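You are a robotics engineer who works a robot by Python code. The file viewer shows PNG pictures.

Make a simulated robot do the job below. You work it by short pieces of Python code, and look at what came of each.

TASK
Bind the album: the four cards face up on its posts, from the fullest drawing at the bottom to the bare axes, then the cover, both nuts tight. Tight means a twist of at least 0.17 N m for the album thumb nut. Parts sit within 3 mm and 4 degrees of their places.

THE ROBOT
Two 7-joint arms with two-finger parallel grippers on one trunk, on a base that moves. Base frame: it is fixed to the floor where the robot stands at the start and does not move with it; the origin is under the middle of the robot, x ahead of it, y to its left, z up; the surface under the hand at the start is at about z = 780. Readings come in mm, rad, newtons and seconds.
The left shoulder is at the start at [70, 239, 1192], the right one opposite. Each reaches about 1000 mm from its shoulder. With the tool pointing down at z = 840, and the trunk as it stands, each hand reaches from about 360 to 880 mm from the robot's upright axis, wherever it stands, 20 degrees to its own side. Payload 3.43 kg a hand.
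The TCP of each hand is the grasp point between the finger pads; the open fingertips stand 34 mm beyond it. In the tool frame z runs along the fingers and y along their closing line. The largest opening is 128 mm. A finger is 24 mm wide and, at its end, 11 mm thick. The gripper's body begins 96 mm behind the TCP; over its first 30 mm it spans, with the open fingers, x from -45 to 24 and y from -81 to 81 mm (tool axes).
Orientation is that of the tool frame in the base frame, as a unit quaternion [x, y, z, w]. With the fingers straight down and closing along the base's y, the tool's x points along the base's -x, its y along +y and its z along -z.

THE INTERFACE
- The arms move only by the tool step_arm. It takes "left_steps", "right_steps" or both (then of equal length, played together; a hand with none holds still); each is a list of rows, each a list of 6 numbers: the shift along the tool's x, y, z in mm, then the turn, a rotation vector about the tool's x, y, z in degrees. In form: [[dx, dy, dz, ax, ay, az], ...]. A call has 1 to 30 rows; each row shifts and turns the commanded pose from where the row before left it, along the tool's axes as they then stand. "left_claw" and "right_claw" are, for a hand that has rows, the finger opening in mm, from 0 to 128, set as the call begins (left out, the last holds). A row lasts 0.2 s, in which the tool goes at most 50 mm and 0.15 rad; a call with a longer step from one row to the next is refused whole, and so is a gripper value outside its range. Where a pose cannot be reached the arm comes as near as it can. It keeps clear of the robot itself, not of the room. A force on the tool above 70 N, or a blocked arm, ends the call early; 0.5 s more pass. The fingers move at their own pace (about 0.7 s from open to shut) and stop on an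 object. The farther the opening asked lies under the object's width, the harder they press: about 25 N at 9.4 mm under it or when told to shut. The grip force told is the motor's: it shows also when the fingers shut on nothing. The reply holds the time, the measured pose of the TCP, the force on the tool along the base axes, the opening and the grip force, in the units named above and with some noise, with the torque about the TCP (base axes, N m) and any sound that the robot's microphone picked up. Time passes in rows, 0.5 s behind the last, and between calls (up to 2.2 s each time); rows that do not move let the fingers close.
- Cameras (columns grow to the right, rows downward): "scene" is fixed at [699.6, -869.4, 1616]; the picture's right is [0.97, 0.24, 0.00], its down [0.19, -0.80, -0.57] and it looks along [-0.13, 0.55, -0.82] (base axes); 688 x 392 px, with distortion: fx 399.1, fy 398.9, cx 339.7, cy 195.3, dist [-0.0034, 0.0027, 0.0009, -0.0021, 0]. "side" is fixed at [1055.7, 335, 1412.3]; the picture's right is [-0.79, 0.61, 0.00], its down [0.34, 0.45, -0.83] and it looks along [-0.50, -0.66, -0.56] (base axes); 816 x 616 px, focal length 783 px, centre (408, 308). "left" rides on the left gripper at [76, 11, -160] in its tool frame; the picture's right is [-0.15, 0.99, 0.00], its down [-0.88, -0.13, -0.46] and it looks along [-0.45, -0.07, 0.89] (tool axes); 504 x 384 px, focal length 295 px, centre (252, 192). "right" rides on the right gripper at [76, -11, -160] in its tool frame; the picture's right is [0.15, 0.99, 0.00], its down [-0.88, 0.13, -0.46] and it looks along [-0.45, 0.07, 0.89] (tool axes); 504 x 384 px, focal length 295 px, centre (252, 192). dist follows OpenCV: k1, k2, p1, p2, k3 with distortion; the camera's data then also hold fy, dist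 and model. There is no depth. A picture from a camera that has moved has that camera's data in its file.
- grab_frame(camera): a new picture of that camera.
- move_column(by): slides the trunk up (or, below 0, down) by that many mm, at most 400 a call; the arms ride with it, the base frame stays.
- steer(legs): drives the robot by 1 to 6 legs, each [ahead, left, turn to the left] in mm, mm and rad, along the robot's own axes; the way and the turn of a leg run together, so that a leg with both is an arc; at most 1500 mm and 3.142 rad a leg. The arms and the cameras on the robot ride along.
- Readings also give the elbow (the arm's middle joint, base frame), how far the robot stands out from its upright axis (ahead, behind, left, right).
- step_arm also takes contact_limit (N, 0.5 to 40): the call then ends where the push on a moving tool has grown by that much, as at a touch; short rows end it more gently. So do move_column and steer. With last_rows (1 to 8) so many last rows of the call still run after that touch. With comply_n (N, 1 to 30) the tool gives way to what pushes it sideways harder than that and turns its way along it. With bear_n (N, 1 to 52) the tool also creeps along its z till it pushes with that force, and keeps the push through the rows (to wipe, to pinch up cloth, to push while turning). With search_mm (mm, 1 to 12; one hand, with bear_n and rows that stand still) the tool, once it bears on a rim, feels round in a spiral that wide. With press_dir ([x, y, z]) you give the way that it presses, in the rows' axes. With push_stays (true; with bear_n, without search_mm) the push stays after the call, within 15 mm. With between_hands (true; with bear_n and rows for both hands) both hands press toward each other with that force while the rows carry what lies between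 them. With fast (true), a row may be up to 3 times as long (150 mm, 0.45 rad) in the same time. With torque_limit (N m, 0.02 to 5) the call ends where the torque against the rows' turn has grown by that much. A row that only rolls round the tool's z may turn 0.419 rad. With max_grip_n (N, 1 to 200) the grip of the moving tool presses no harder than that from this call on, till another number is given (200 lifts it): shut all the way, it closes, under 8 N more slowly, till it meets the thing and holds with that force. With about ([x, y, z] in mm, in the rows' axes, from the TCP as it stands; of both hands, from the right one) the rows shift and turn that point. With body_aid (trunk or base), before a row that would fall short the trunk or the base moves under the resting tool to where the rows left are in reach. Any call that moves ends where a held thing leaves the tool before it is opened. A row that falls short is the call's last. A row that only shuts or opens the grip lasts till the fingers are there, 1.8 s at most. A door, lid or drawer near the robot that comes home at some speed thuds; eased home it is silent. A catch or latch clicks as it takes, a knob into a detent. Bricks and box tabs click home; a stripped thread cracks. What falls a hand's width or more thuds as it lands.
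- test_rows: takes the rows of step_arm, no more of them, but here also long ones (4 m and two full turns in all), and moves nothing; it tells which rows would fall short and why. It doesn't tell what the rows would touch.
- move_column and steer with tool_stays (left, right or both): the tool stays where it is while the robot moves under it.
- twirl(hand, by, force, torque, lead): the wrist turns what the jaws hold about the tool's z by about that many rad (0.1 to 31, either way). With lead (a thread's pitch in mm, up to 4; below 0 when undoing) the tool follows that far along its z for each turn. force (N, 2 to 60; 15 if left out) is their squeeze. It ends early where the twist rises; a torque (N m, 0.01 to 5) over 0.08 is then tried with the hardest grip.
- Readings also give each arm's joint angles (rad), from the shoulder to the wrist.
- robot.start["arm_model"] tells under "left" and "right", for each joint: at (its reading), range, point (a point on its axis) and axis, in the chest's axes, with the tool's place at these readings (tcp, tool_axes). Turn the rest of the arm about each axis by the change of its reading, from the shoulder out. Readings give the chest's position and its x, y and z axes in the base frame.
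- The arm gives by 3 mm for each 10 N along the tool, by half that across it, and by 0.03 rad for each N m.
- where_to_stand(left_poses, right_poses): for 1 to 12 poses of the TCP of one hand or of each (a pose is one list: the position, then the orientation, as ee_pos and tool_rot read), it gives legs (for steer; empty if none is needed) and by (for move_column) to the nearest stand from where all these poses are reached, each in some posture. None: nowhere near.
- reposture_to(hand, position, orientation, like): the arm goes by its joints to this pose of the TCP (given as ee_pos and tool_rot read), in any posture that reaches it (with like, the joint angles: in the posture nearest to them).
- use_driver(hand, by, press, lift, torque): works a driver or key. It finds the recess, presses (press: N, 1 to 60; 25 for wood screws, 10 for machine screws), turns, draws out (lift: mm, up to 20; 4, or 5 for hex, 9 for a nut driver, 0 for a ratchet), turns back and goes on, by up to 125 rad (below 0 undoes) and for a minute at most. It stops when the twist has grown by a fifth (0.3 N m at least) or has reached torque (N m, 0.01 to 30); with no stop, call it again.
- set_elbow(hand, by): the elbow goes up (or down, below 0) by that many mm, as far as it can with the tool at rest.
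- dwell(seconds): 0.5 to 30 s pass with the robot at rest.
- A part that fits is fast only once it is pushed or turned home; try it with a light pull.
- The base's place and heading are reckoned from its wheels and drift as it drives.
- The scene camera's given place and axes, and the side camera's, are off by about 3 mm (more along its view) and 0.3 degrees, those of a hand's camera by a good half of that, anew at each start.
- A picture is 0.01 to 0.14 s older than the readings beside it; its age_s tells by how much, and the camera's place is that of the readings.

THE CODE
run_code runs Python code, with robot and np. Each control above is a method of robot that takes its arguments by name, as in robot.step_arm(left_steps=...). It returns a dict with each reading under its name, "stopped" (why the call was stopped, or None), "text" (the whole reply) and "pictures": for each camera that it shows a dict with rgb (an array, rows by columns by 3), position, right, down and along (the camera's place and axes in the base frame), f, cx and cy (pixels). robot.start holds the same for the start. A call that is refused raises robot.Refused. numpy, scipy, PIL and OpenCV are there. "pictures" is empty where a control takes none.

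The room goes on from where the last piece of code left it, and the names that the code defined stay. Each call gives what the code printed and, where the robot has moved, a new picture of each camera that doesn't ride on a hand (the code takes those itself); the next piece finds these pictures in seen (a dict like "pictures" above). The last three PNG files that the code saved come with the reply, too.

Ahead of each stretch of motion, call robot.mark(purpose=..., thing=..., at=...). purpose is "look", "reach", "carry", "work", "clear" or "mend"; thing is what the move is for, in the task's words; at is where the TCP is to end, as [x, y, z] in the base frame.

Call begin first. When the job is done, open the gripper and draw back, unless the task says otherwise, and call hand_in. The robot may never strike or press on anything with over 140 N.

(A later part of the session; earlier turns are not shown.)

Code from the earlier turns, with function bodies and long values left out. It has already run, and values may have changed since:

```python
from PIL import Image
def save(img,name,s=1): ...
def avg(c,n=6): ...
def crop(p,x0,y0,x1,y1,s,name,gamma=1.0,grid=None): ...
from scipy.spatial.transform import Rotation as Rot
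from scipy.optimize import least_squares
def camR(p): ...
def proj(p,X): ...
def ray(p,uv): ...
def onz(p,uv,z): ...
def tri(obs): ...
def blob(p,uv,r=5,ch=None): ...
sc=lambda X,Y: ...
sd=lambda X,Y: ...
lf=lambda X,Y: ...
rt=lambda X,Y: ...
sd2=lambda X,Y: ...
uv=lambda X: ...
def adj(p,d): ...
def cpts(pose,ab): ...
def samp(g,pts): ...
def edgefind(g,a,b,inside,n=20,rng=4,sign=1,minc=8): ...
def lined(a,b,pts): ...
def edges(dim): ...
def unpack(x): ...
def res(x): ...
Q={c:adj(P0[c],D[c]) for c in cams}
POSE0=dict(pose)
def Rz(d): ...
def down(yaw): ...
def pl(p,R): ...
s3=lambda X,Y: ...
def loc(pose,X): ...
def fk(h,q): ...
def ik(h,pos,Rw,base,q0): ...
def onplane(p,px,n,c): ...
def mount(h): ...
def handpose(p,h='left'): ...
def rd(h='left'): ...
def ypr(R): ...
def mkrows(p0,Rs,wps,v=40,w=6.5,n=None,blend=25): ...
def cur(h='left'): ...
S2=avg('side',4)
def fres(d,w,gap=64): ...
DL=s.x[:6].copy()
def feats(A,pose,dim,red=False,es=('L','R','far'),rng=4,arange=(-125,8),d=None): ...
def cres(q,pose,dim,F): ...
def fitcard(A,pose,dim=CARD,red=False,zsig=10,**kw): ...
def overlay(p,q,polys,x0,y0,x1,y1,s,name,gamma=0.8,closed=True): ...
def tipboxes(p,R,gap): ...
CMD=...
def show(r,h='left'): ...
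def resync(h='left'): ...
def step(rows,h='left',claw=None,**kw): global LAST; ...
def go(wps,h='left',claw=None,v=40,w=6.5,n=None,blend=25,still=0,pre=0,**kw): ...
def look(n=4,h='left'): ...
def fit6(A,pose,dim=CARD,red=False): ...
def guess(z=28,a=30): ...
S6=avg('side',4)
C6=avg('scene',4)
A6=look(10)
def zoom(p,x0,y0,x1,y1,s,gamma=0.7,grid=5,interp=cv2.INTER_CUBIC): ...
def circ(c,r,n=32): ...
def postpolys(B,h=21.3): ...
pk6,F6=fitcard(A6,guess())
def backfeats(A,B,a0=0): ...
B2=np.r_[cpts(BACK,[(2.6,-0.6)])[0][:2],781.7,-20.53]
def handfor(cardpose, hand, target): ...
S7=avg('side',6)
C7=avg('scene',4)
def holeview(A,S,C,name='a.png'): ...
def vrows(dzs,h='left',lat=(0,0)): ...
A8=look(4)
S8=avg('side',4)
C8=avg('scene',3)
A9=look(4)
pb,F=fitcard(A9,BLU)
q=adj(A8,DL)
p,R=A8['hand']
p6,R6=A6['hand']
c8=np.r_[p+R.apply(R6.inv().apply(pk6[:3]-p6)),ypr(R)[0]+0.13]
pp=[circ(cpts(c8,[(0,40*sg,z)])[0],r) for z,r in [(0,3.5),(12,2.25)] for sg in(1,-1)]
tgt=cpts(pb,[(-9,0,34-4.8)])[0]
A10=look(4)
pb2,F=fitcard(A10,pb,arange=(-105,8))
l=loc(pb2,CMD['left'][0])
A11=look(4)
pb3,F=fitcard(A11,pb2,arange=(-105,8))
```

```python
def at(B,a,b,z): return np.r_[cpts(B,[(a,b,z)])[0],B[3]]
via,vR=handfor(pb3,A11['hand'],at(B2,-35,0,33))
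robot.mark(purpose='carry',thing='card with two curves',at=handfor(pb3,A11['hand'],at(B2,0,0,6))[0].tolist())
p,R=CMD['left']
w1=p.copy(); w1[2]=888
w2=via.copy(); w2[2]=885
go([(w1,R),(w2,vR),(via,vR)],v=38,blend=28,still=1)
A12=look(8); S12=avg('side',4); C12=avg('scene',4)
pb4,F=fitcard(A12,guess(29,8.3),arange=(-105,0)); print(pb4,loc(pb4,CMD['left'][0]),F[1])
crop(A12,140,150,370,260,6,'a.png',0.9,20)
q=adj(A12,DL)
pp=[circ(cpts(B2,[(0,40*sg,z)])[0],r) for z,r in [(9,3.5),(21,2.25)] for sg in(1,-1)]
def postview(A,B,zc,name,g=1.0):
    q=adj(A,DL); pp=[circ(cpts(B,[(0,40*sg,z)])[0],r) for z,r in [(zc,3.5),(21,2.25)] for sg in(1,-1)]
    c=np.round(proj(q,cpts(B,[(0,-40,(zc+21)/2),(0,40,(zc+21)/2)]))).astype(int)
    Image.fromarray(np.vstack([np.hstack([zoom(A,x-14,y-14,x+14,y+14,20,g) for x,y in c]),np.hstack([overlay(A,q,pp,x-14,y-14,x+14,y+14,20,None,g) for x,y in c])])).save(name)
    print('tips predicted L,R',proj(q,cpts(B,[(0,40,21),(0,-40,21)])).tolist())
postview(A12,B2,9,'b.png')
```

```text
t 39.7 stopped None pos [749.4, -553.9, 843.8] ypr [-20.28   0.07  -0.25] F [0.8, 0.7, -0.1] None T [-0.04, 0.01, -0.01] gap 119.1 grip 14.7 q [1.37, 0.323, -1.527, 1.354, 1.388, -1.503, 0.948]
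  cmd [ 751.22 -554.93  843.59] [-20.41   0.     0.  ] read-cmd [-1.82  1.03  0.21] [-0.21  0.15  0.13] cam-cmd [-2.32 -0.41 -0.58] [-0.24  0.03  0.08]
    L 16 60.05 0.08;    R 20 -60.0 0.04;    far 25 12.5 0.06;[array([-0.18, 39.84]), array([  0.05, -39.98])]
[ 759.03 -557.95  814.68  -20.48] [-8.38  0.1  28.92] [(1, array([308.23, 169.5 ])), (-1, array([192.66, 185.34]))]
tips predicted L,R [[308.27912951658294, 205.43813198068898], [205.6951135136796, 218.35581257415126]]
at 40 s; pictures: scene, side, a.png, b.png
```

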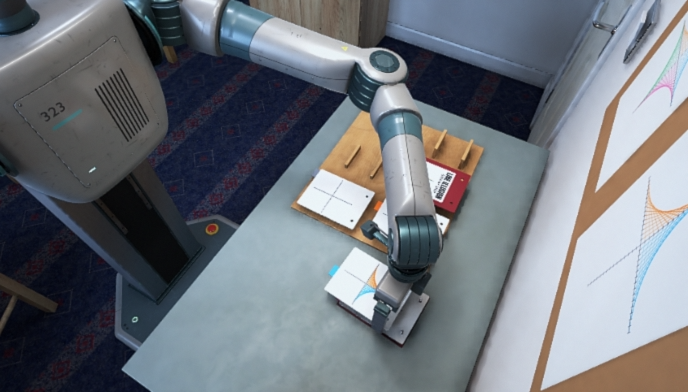

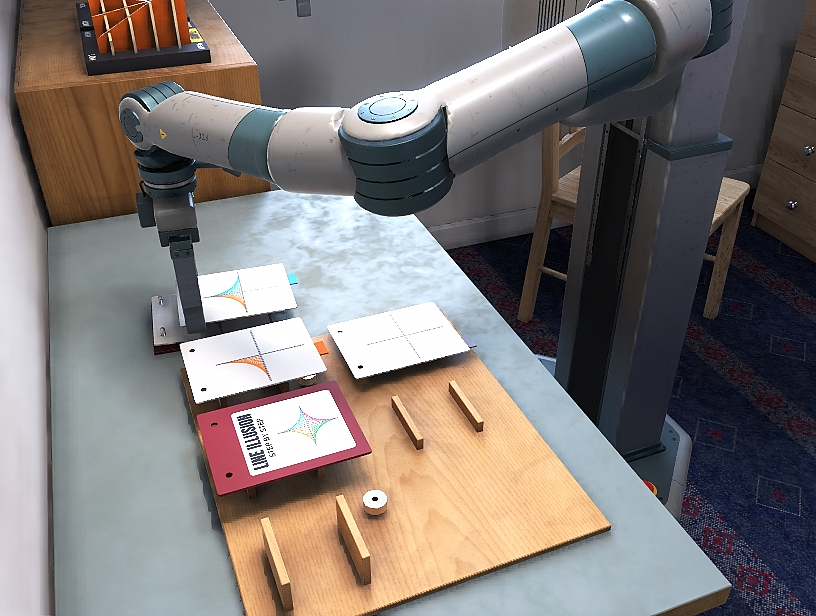

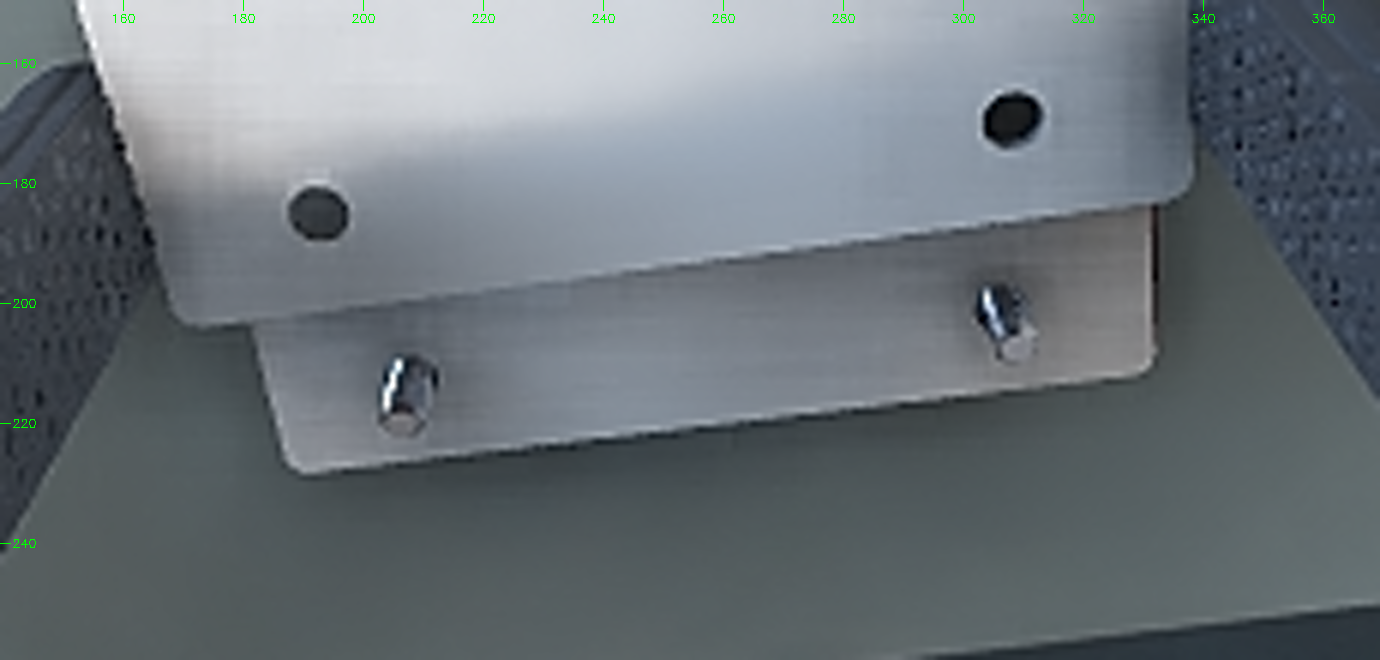

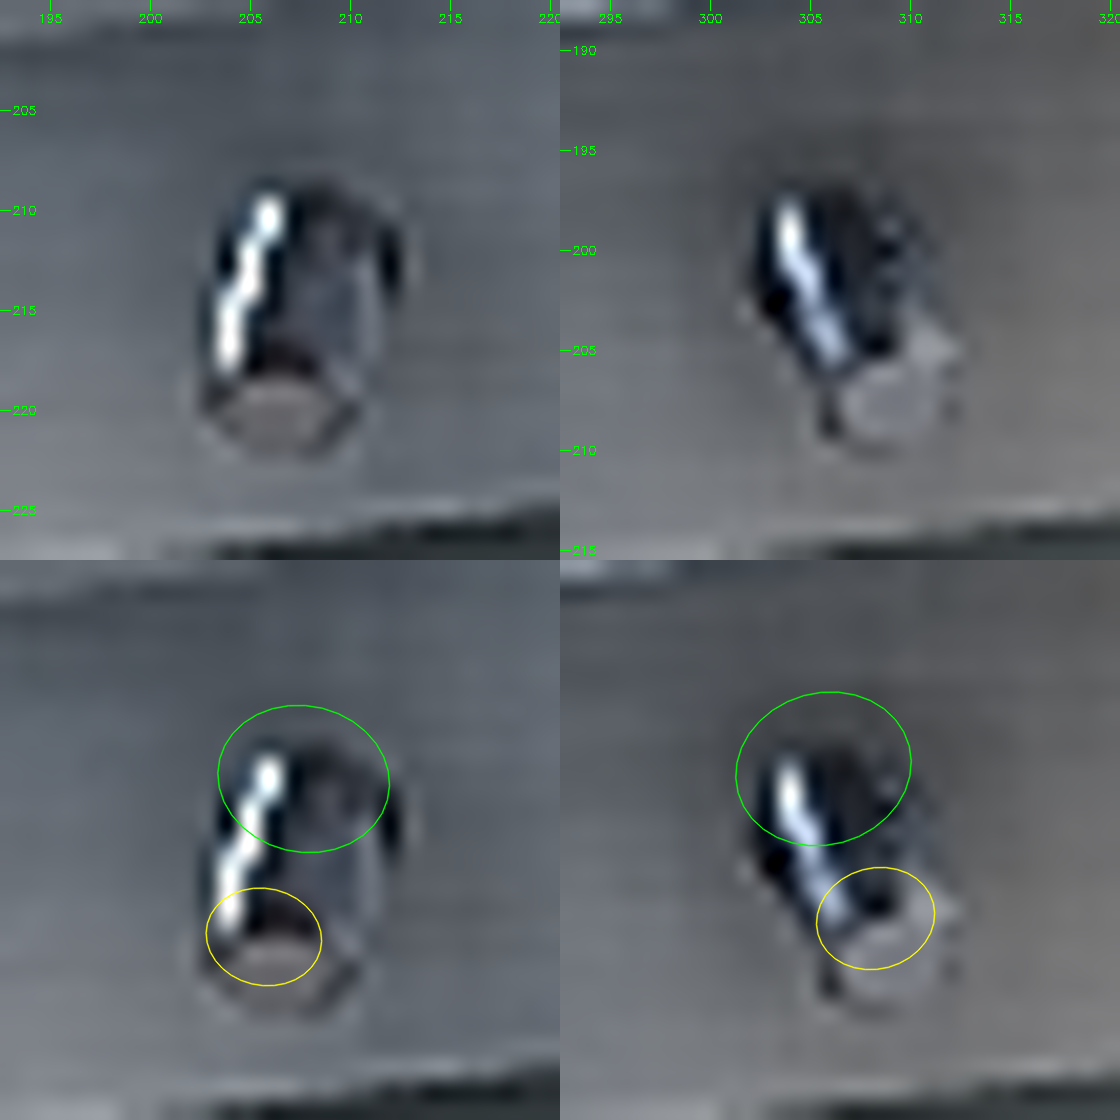

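```python
def tipfit(A,pxL,pxR,B,zs=0.7):
    q=adj(A,DL)
    s=least_squares(lambda y:np.r_[(proj(q,cpts(y,[(0,40,21),(0,-40,21)]))-np.array([pxL,pxR])).ravel()/0.25,(y[2]-B[2])/zs,(y[3]-B[3])/0.3],B); return s.x
B3=tipfit(A12,(308.8,207.5),(206.3,220.3),B2); print(B3,loc(B2,B3[:3]))
def topedges(A,B,z,a0=-4,hw=60,e=12.5):
    q=adj(A,DL); g=A['rgb'][:,:,2]; ins=proj(q,cpts(B,[(-60,0,z)]))[0]; out=[]
    for n_,ab,n in [('L',[(a0,hw,z),(7,hw,z)],8),('R',[(a0,-hw,z),(7,-hw,z)],8),('far',[(e,5,z),(e,54,z)],12),('far',[(e,-5,z),(e,-54,z)],12)]:
        a,b=proj(q,cpts(B,ab)); out.append((n_,edgefind(g,a,b,ins,n=n,rng=3,minc=3)))
    for zz in (z-2,z,z+2):
        print(zz,[(n_,float(np.median([loc(B,onz(q,p,B[2]+zz))[0 if n_=='far' else 1] for p in pts]).round(2))) for n_,pts in out if len(pts)])
topedges(A12,B3,9.5)
# far edge of the held card against the posts, in the fixed cameras
def faredge(S,c,cardpose,B,bs=(-50,50),e=12.5,red=False):
    off=(B-POSE0['back'])[:3]; q=Q[c]; g=S['rgb'][:,:,2] if not red else S['rgb'][:,:,0]-S['rgb'][:,:,1]
    a,b=proj(q,cpts(cardpose,[(e,bs[0]),(e,bs[1])])-off); ins=proj(q,cpts(cardpose,[(-60,0)])-off)[0]
    pts=edgefind(g,a,b,ins,n=20,rng=3,minc=3); l=[loc(cardpose,onz(q,p,cardpose[2]-off[2])+off)[0]-e for p in pts]; return len(l),np.median(l).round(2),np.std(l).round(2)
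print('first card at via',faredge(S6,'side',pk6,B2),faredge(C6,'scene',pk6,B2,(-50,10)))
print('first card above',faredge(S7,'side',at(B2,0,0,25),B2),faredge(C7,'scene',at(B2,0,0,25),B2,(-50,10)))
print('first card on',faredge(S8,'side',at(B2,0,0,9),B2),faredge(C8,'scene',at(B2,0,0,9),B2,(-50,10)))
print('first card left',faredge(S12,'side',at(B2,0,0,9.6),B2),faredge(C12,'scene',at(B2,0,0,9.6),B2,(-50,10)))
print('second card at via',faredge(S12,'side',pb4,B3),faredge(C12,'scene',pb4,B3,(-50,-10)))
Image.fromarray(np.hstack([zoom(S12,145,272,205,358,11),zoom(C12,375,268,435,354,11)])).save('a.png')
```

```text
[ 793.4  -570.65  781.96  -20.56] [1.69 0.21 0.26]
7.5 [('L', 60.54), ('R', -60.74), ('far', 14.85), ('far', 14.42)]
9.5 [('L', 60.08), ('R', -60.04), ('far', 13.56), ('far', 13.14)]
11.5 [('L', 59.62), ('R', -59.34), ('far', 12.28), ('far', 11.86)]
first card at via (20, np.float64(0.53), np.float64(0.09)) (20, np.float64(0.78), np.float64(0.01))
first card above (20, np.float64(0.76), np.float64(0.17)) (20, np.float64(0.57), np.float64(0.11))
first card on (20, np.float64(1.42), np.float64(0.21)) (20, np.float64(1.18), np.float64(0.1))
first card left (20, np.float64(1.27), np.float64(0.21)) (20, np.float64(1.16), np.float64(0.09))
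second card at via (18, np.float64(1.19), np.float64(0.44)) (20, np.float64(1.26), np.float64(0.17))
at 40 s; pictures: a.png
```

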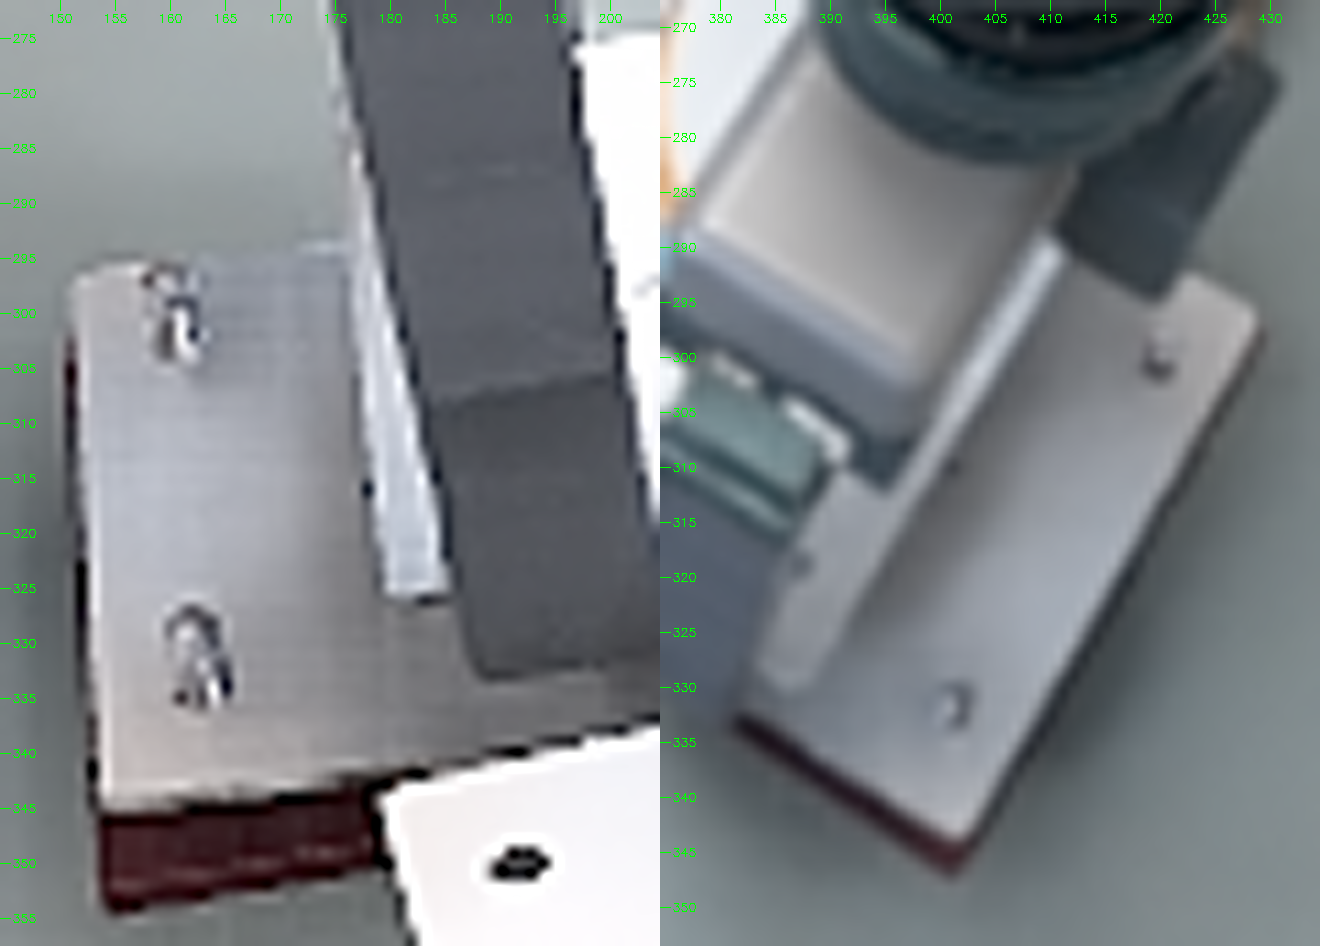

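```python
hp,hR=handfor(pb4,A12['hand'],at(B3,-0.4,0,24.5))
go([(hp+[0,0,5],hR),(hp,hR)],v=12,blend=5)
A13=look(8); S13=avg('side',6); C13=avg('scene',4)
def thru(A,B,held,name='a.png',g=0.6):
    q=adj(A,DL); pp=[circ(cpts(held,[(0,40*sg)])[0],3.5) for sg in(1,-1)]+[circ(cpts(B,[(0,40*sg,21)])[0],2.0) for sg in(1,-1)]
    c=np.round(proj(q,cpts(held,[(0,-40),(0,40)]))).astype(int)
    Image.fromarray(np.vstack([np.hstack([zoom(A,x-12,y-10,x+12,y+12,22,g) for x,y in c]),np.hstack([overlay(A,q,pp,x-12,y-10,x+12,y+12,22,None,g) for x,y in c])])).save(name)
def heldnow(cardpose,hand):
    p,R=CMD['left']; p0,R0_=hand; return np.r_[p+R.apply(R0_.inv().apply(cardpose[:3]-p0)),cardpose[3]+ypr(R)[0]-ypr(R0_)[0]]
hd=heldnow(pb4,A12['hand'])
thru(A13,np.r_[hd[:2],B3[2],hd[3]],hd)
print(faredge(S13,'side',at(B2,0,0,24.5),B2),faredge(C13,'scene',at(B2,0,0,24.5),B2,(-52,-30)))
```

```text
t 41.3 stopped None pos [783.3, -567.2, 835.3] ypr [-20.28  -0.21   0.15] F [-1.2, 0.3, 0.2] None T [-0.03, 0.02, 0.0] gap 119.1 grip 14.9 q [1.367, 0.253, -1.52, 1.169, 1.382, -1.487, 0.831]
  cmd [ 785.21 -567.48  835.38] [-20.48   0.     0.  ] read-cmd [-1.91  0.28 -0.08] [ 0.07 -0.25  0.2 ] cam-cmd [-1.51 -0.94  0.49] [ 0.07 -0.27  0.12]
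(17, np.float64(1.92), np.float64(0.59)) (20, np.float64(1.71), np.float64(0.09))
at 41 s; pictures: scene, side, a.png
```

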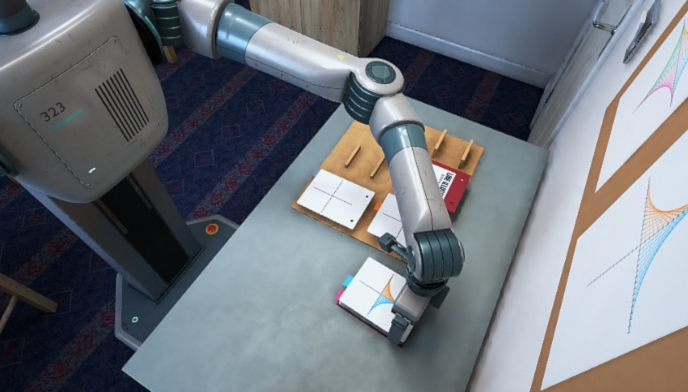

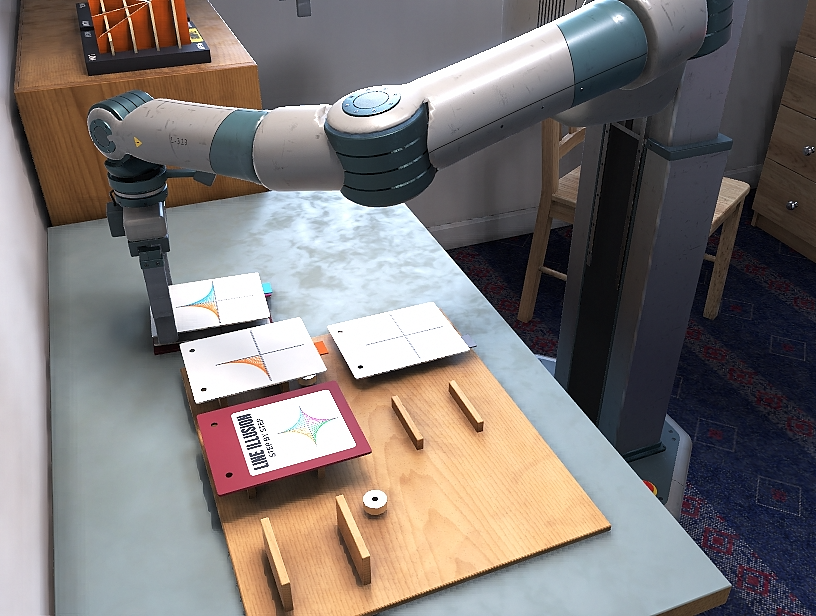

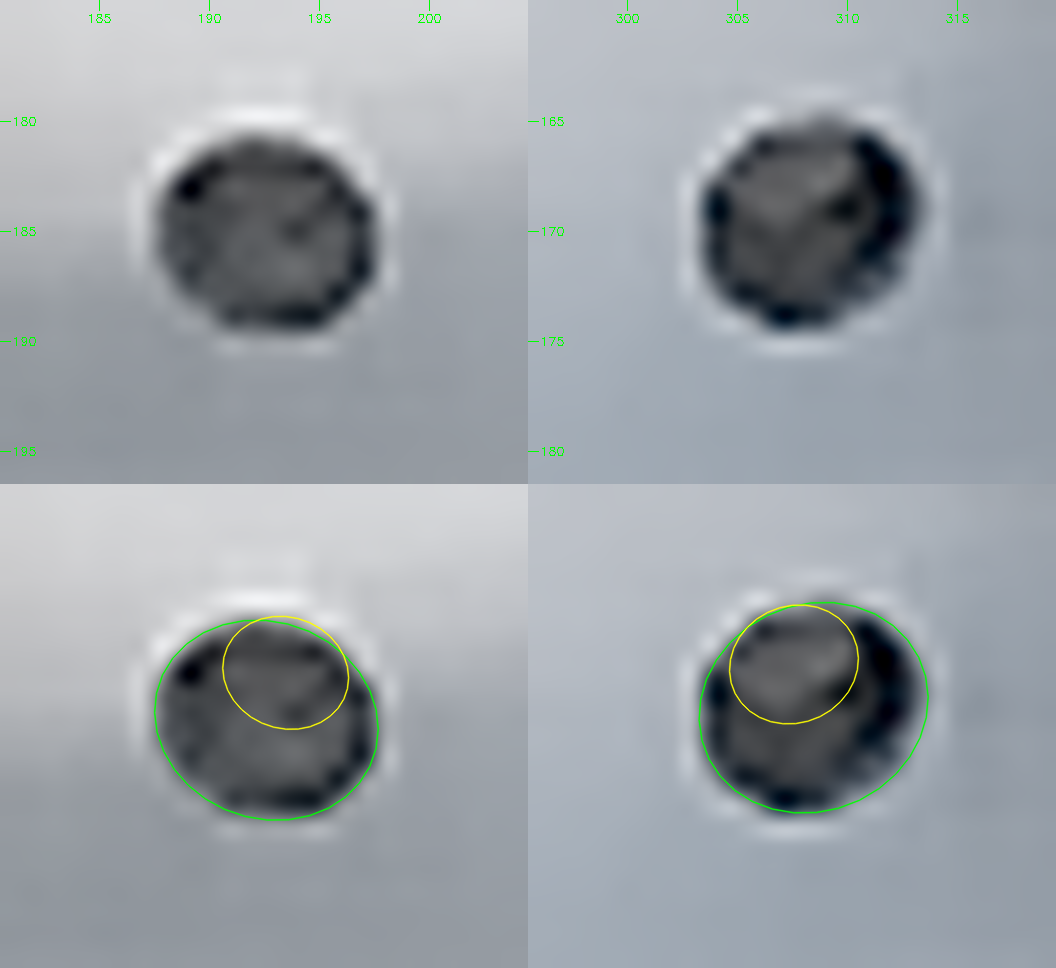

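```python
def ab2xy(a,b,B=None):
    t=np.radians((B2 if B is None else B)[3]); return (a*np.cos(t)-b*np.sin(t),a*np.sin(t)+b*np.cos(t))
robot.mark(purpose='work',thing='card with two curves',at=(CMD['left'][0]-[0,0,17.4]).tolist())
step(vrows([0.5,1,1.2,1.3,1.5,1.5,1.5,1.5,1.5,1.5,1.5,1.4,1,0.5],lat=ab2xy(-0.8,-0.4)),contact_limit=7)
A14=look(4); S14=avg('side',6); C14=avg('scene',4)
crop(A14,140,140,370,250,6,'a.png',0.9,20)
def fixedview(S,C,name='b.png',g=1.0): Image.fromarray(np.hstack([zoom(S,140,275,285,365,6,g,grid=10),zoom(C,325,260,440,350,6,g,grid=10)])).save(name)
fixedview(S14,C14)
```

```text
t 43.9 stopped stopped in row 11 (left hand): the force on the tool changed by as much as was asked; the commanded pose now lies on the row's line, as far along as the tool got pos [783.2, -568.0, 828.5] ypr [-20.39  -0.07   0.25] F [1.5, 0.1, 2.6] None T [0.12, -0.09, -0.04] gap 119.1 grip 14.6 q [1.356, 0.246, -1.52, 1.157, 1.375, -1.485, 0.826]
   stopped in row 11 (left hand) the force on the tool changed by as much as was asked; the commanded pose now lies on the row's line, as far along as the tool got
  cmd [ 783.13 -568.42  828.22] [-20.43  -0.09   0.27] read-cmd [0.07 0.42 0.28] [-0.02  0.02  0.03] cam-cmd [-0.09 -0.98 -0.84] [ 0.09 -0.07 -0.08]
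at 44 s; pictures: scene, side, a.png, b.png
```

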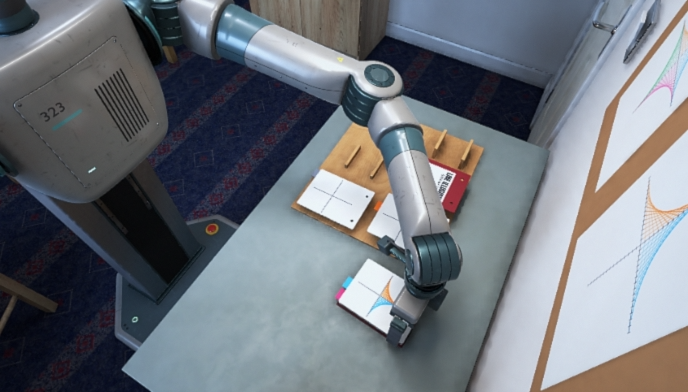

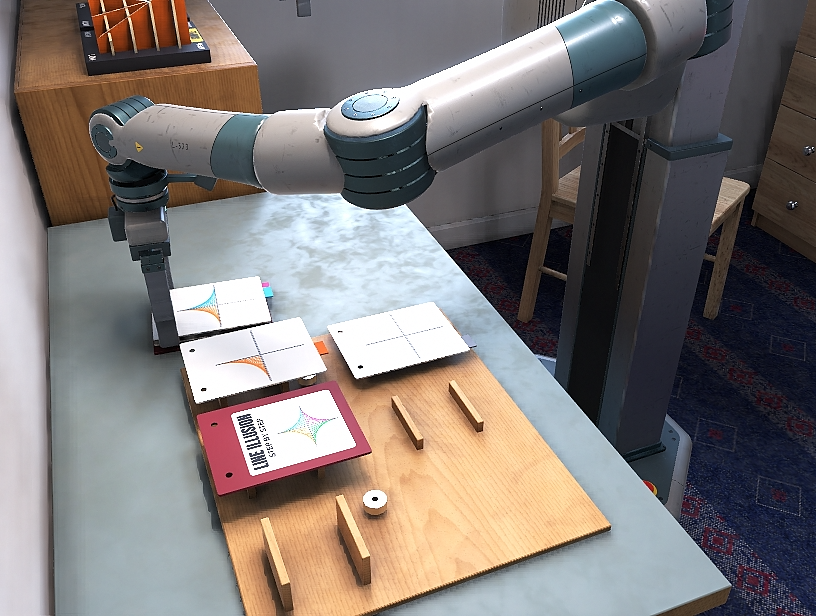

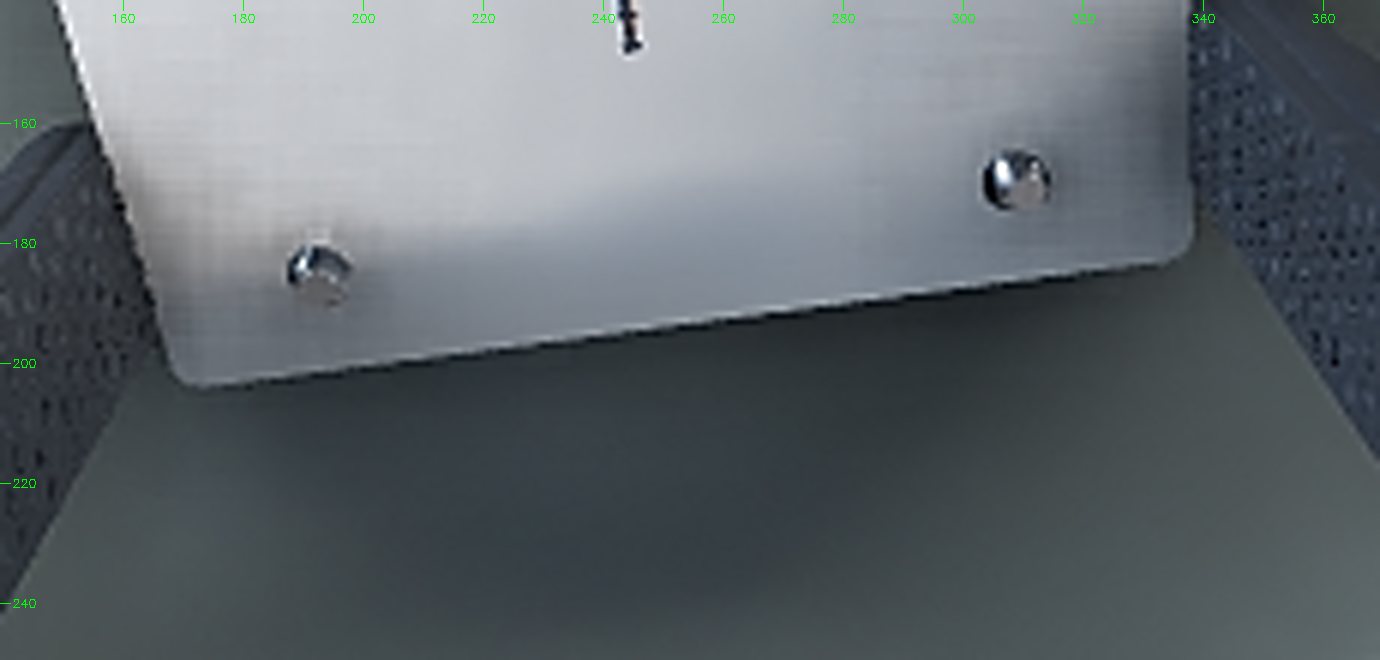

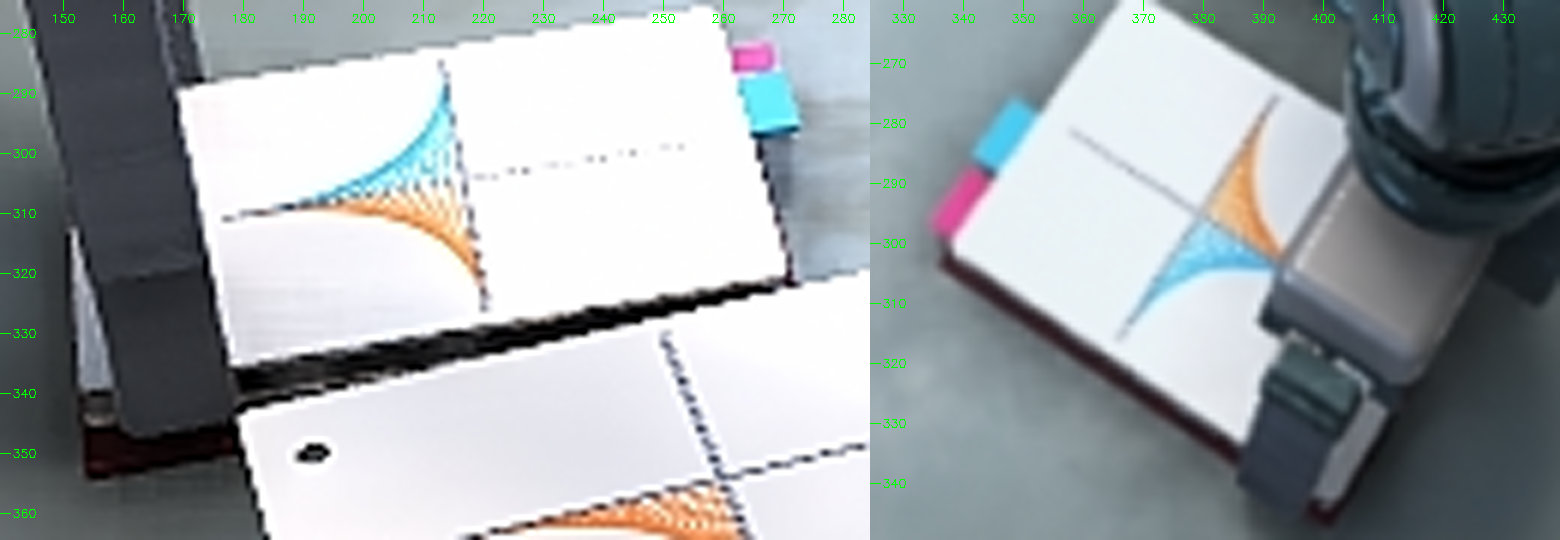

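```python
r=robot.dwell(seconds=0.8); LAST=r; show(r)
A14=look(8); S14=avg('side',8)
hd=heldnow(pb4,A12['hand'])
thru(A14,np.r_[hd[:2],hd[2]-17,hd[3]],hd,g=0.9)
Image.fromarray(np.hstack([zoom(S,145,320,185,360,12,0.5) for S in (S8,S12,S14)])).save('b.png')
```

```text
t 45.2 stopped None pos [783.2, -567.5, 828.7] ypr [-20.51  -0.14   0.49] F [0.4, -0.4, 1.2] [-0.21, -1.34, 2.22] T [0.04, -0.06, -0.02] gap 119.1 grip 14.7 q [1.356, 0.246, -1.522, 1.159, 1.374, -1.487, 0.827]
at 45 s; pictures: scene, side, a.png, b.png
```

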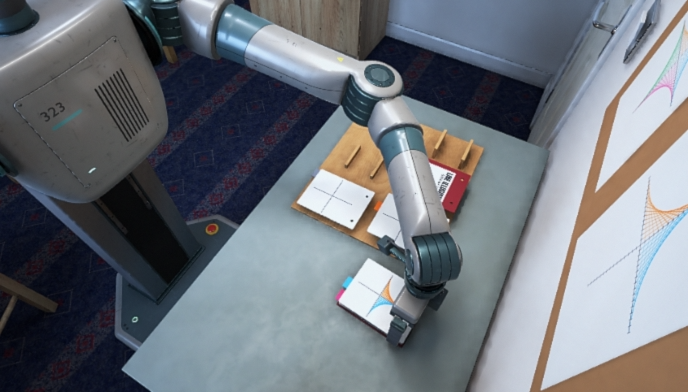

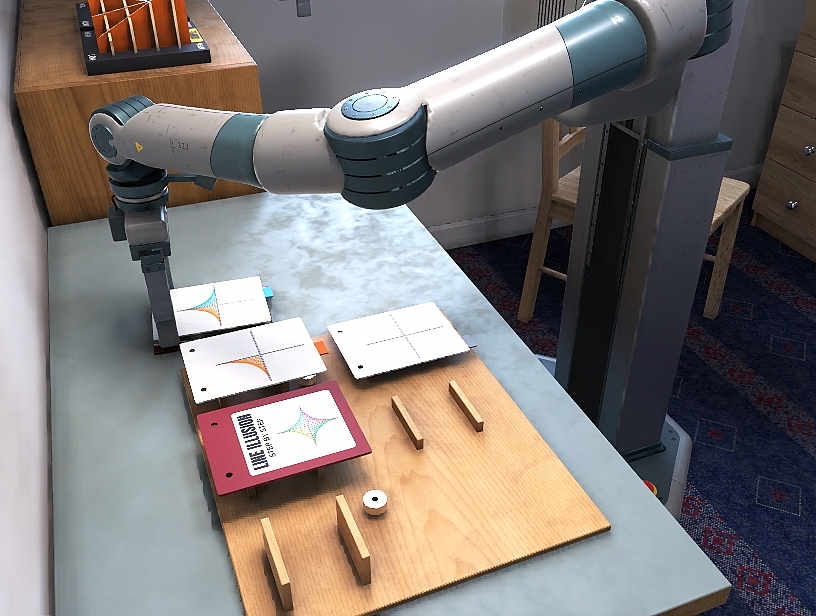

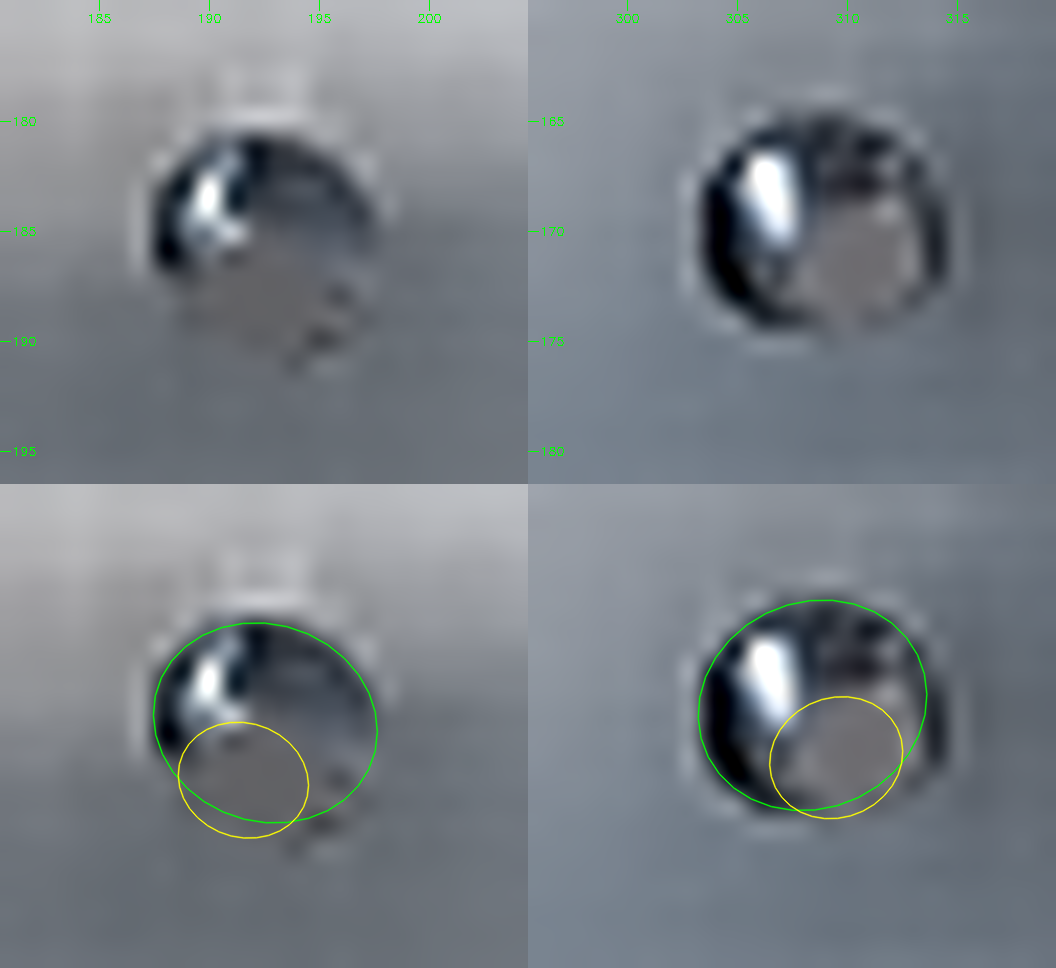

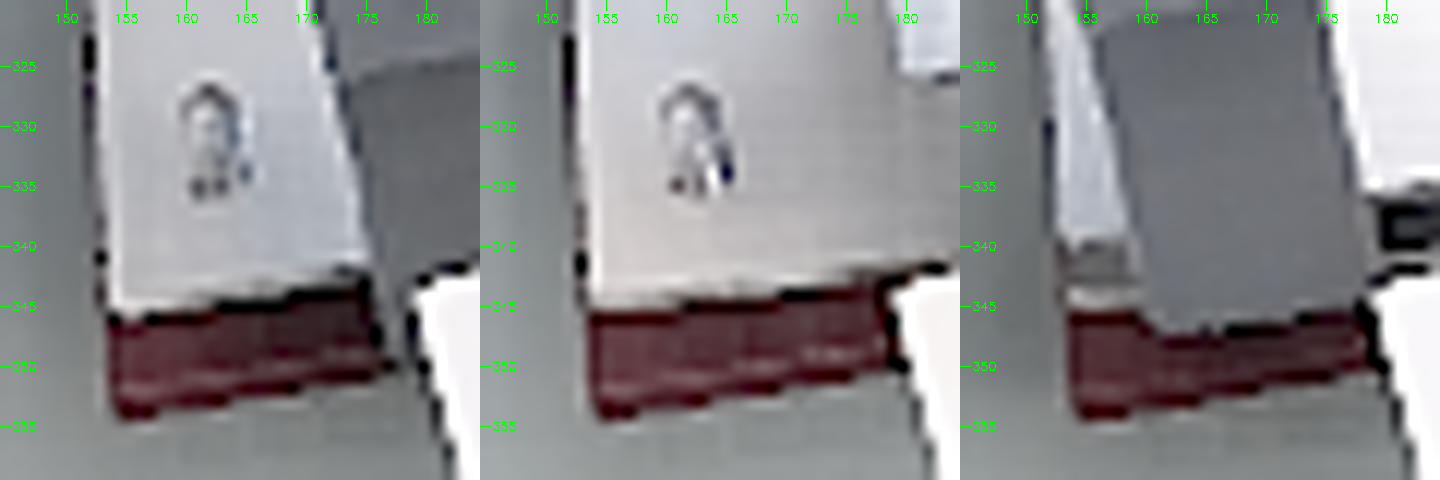

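```python
def abrows(lst,h='left',B=None):
    R=CMD[h][1]; rows=[]
    for a,b,z,yaw in lst:
        x,y=ab2xy(a,b,B); rv=R.inv().apply([0,0,yaw]); rows.append([float(t) for t in np.r_[R.inv().apply([x,y,z]),rv]]); R=R*Rot.from_rotvec(np.radians(rv))
    return rows
robot.mark(purpose='mend',thing='card with the fullest drawing',at=(CMD['left'][0]-[0,0,8]).tolist())
step(abrows([(-0.25,0.12,0,0.09)]*4+[(0,0,0,0)]*3),bear_n=3)
A15=look(6); S15=avg('side',6); C15=avg('scene',4)
hd=heldnow(pb4,A12['hand'])
thru(A15,np.r_[hd[:2],B3[2],hd[3]],hd,g=0.9)
Image.fromarray(np.hstack([zoom(S,145,320,185,360,12,0.5) for S in (S12,S14,S15)])).save('b.png')
```

```text
t 47.0 stopped None pos [781.2, -567.6, 821.1] ypr [-20.51   0.02   0.11] F [-0.1, 0.8, 1.8] [-0.08, 0.02, 0.39] T [-0.07, 0.05, -0.03] gap 119.1 grip 15.1 q [1.344, 0.248, -1.52, 1.155, 1.368, -1.475, 0.822]
  cmd [ 781.43 -567.71  821.33] [-20.5   -0.     0.06] read-cmd [-0.23  0.11 -0.23] [ 0.06  0.   -0.01] cam-cmd [ 0.54 -0.25  0.53] [-0.09 -0.01  0.01]
at 47 s; pictures: scene, side, a.png, b.png
```

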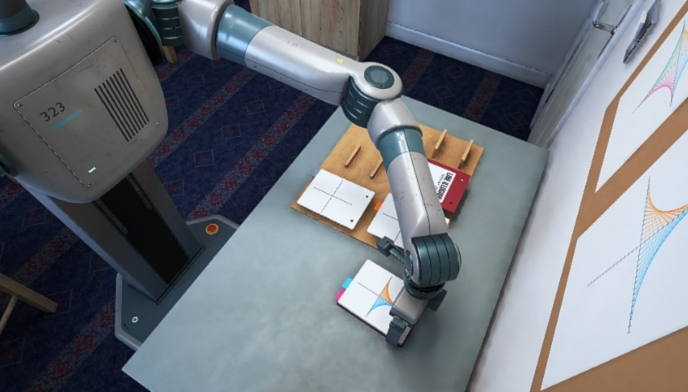

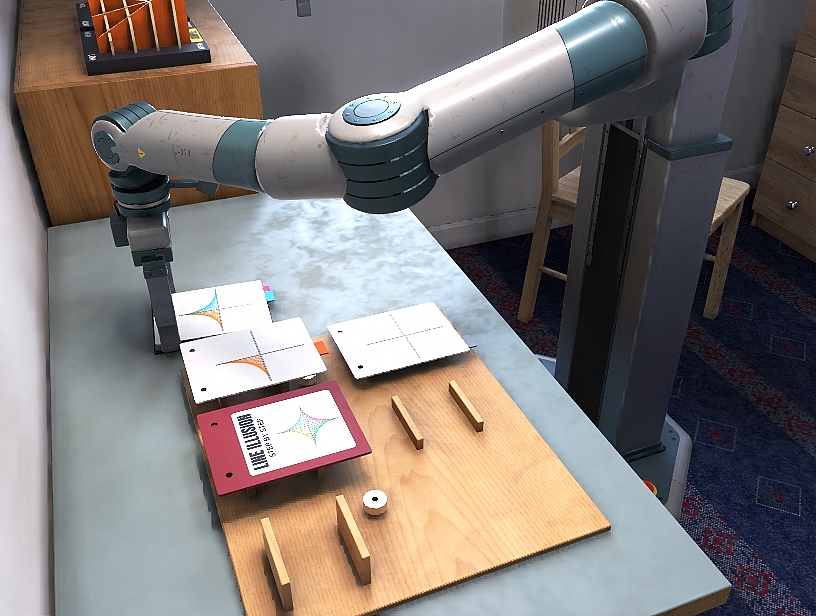

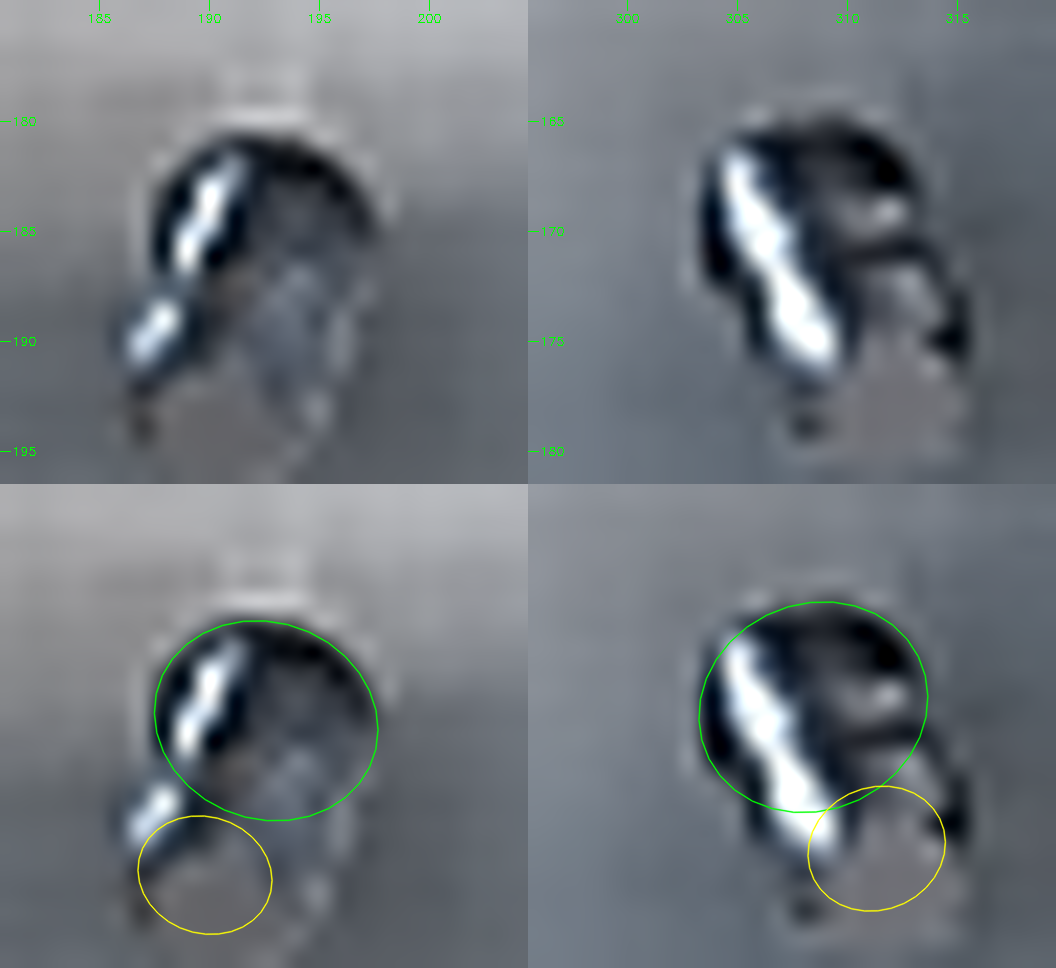

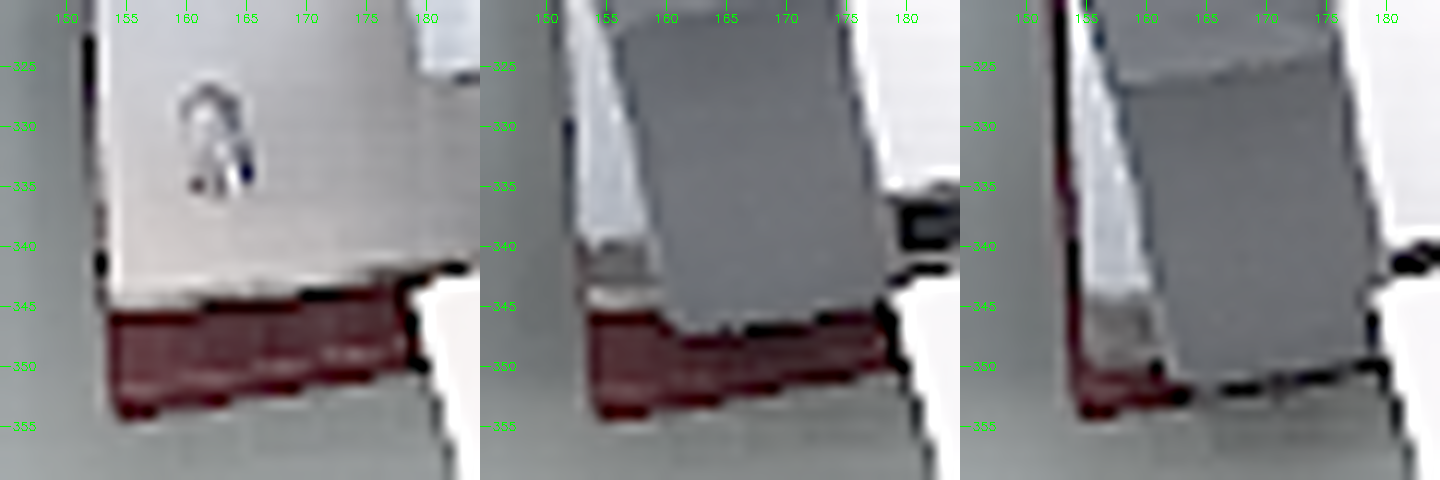

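```python
robot.mark(purpose='clear',thing='card with two curves',at=(CMD['left'][0]).tolist())
step([[0.]*6],claw=128)
A16=look(6); S16=avg('side',6); C16=avg('scene',4)
crop(A16,140,130,370,240,6,'a.png',0.9,20)
Image.fromarray(np.hstack([zoom(S,145,320,185,360,12,0.5) for S in (S14,S15,S16)])).save('b.png')
```

```text
t 47.7 stopped None pos [781.2, -567.5, 819.0] ypr [-20.04   0.13   0.09] F [0.4, 0.1, 0.1] [0.09, 0.31, 0.97] T [0.03, -0.01, 0.0] gap 127.7 grip 0.0 q [1.342, 0.246, -1.52, 1.154, 1.368, -1.477, 0.829]
  cmd [ 781.43 -567.71  821.33] [-20.5   -0.     0.06] read-cmd [-0.23  0.21 -2.33] [0.08 0.12 0.46] cam-cmd [ 0.67  0.45 -2.12] [0.06 0.04 0.44]
at 48 s; pictures: scene, side, a.png, b.png
```

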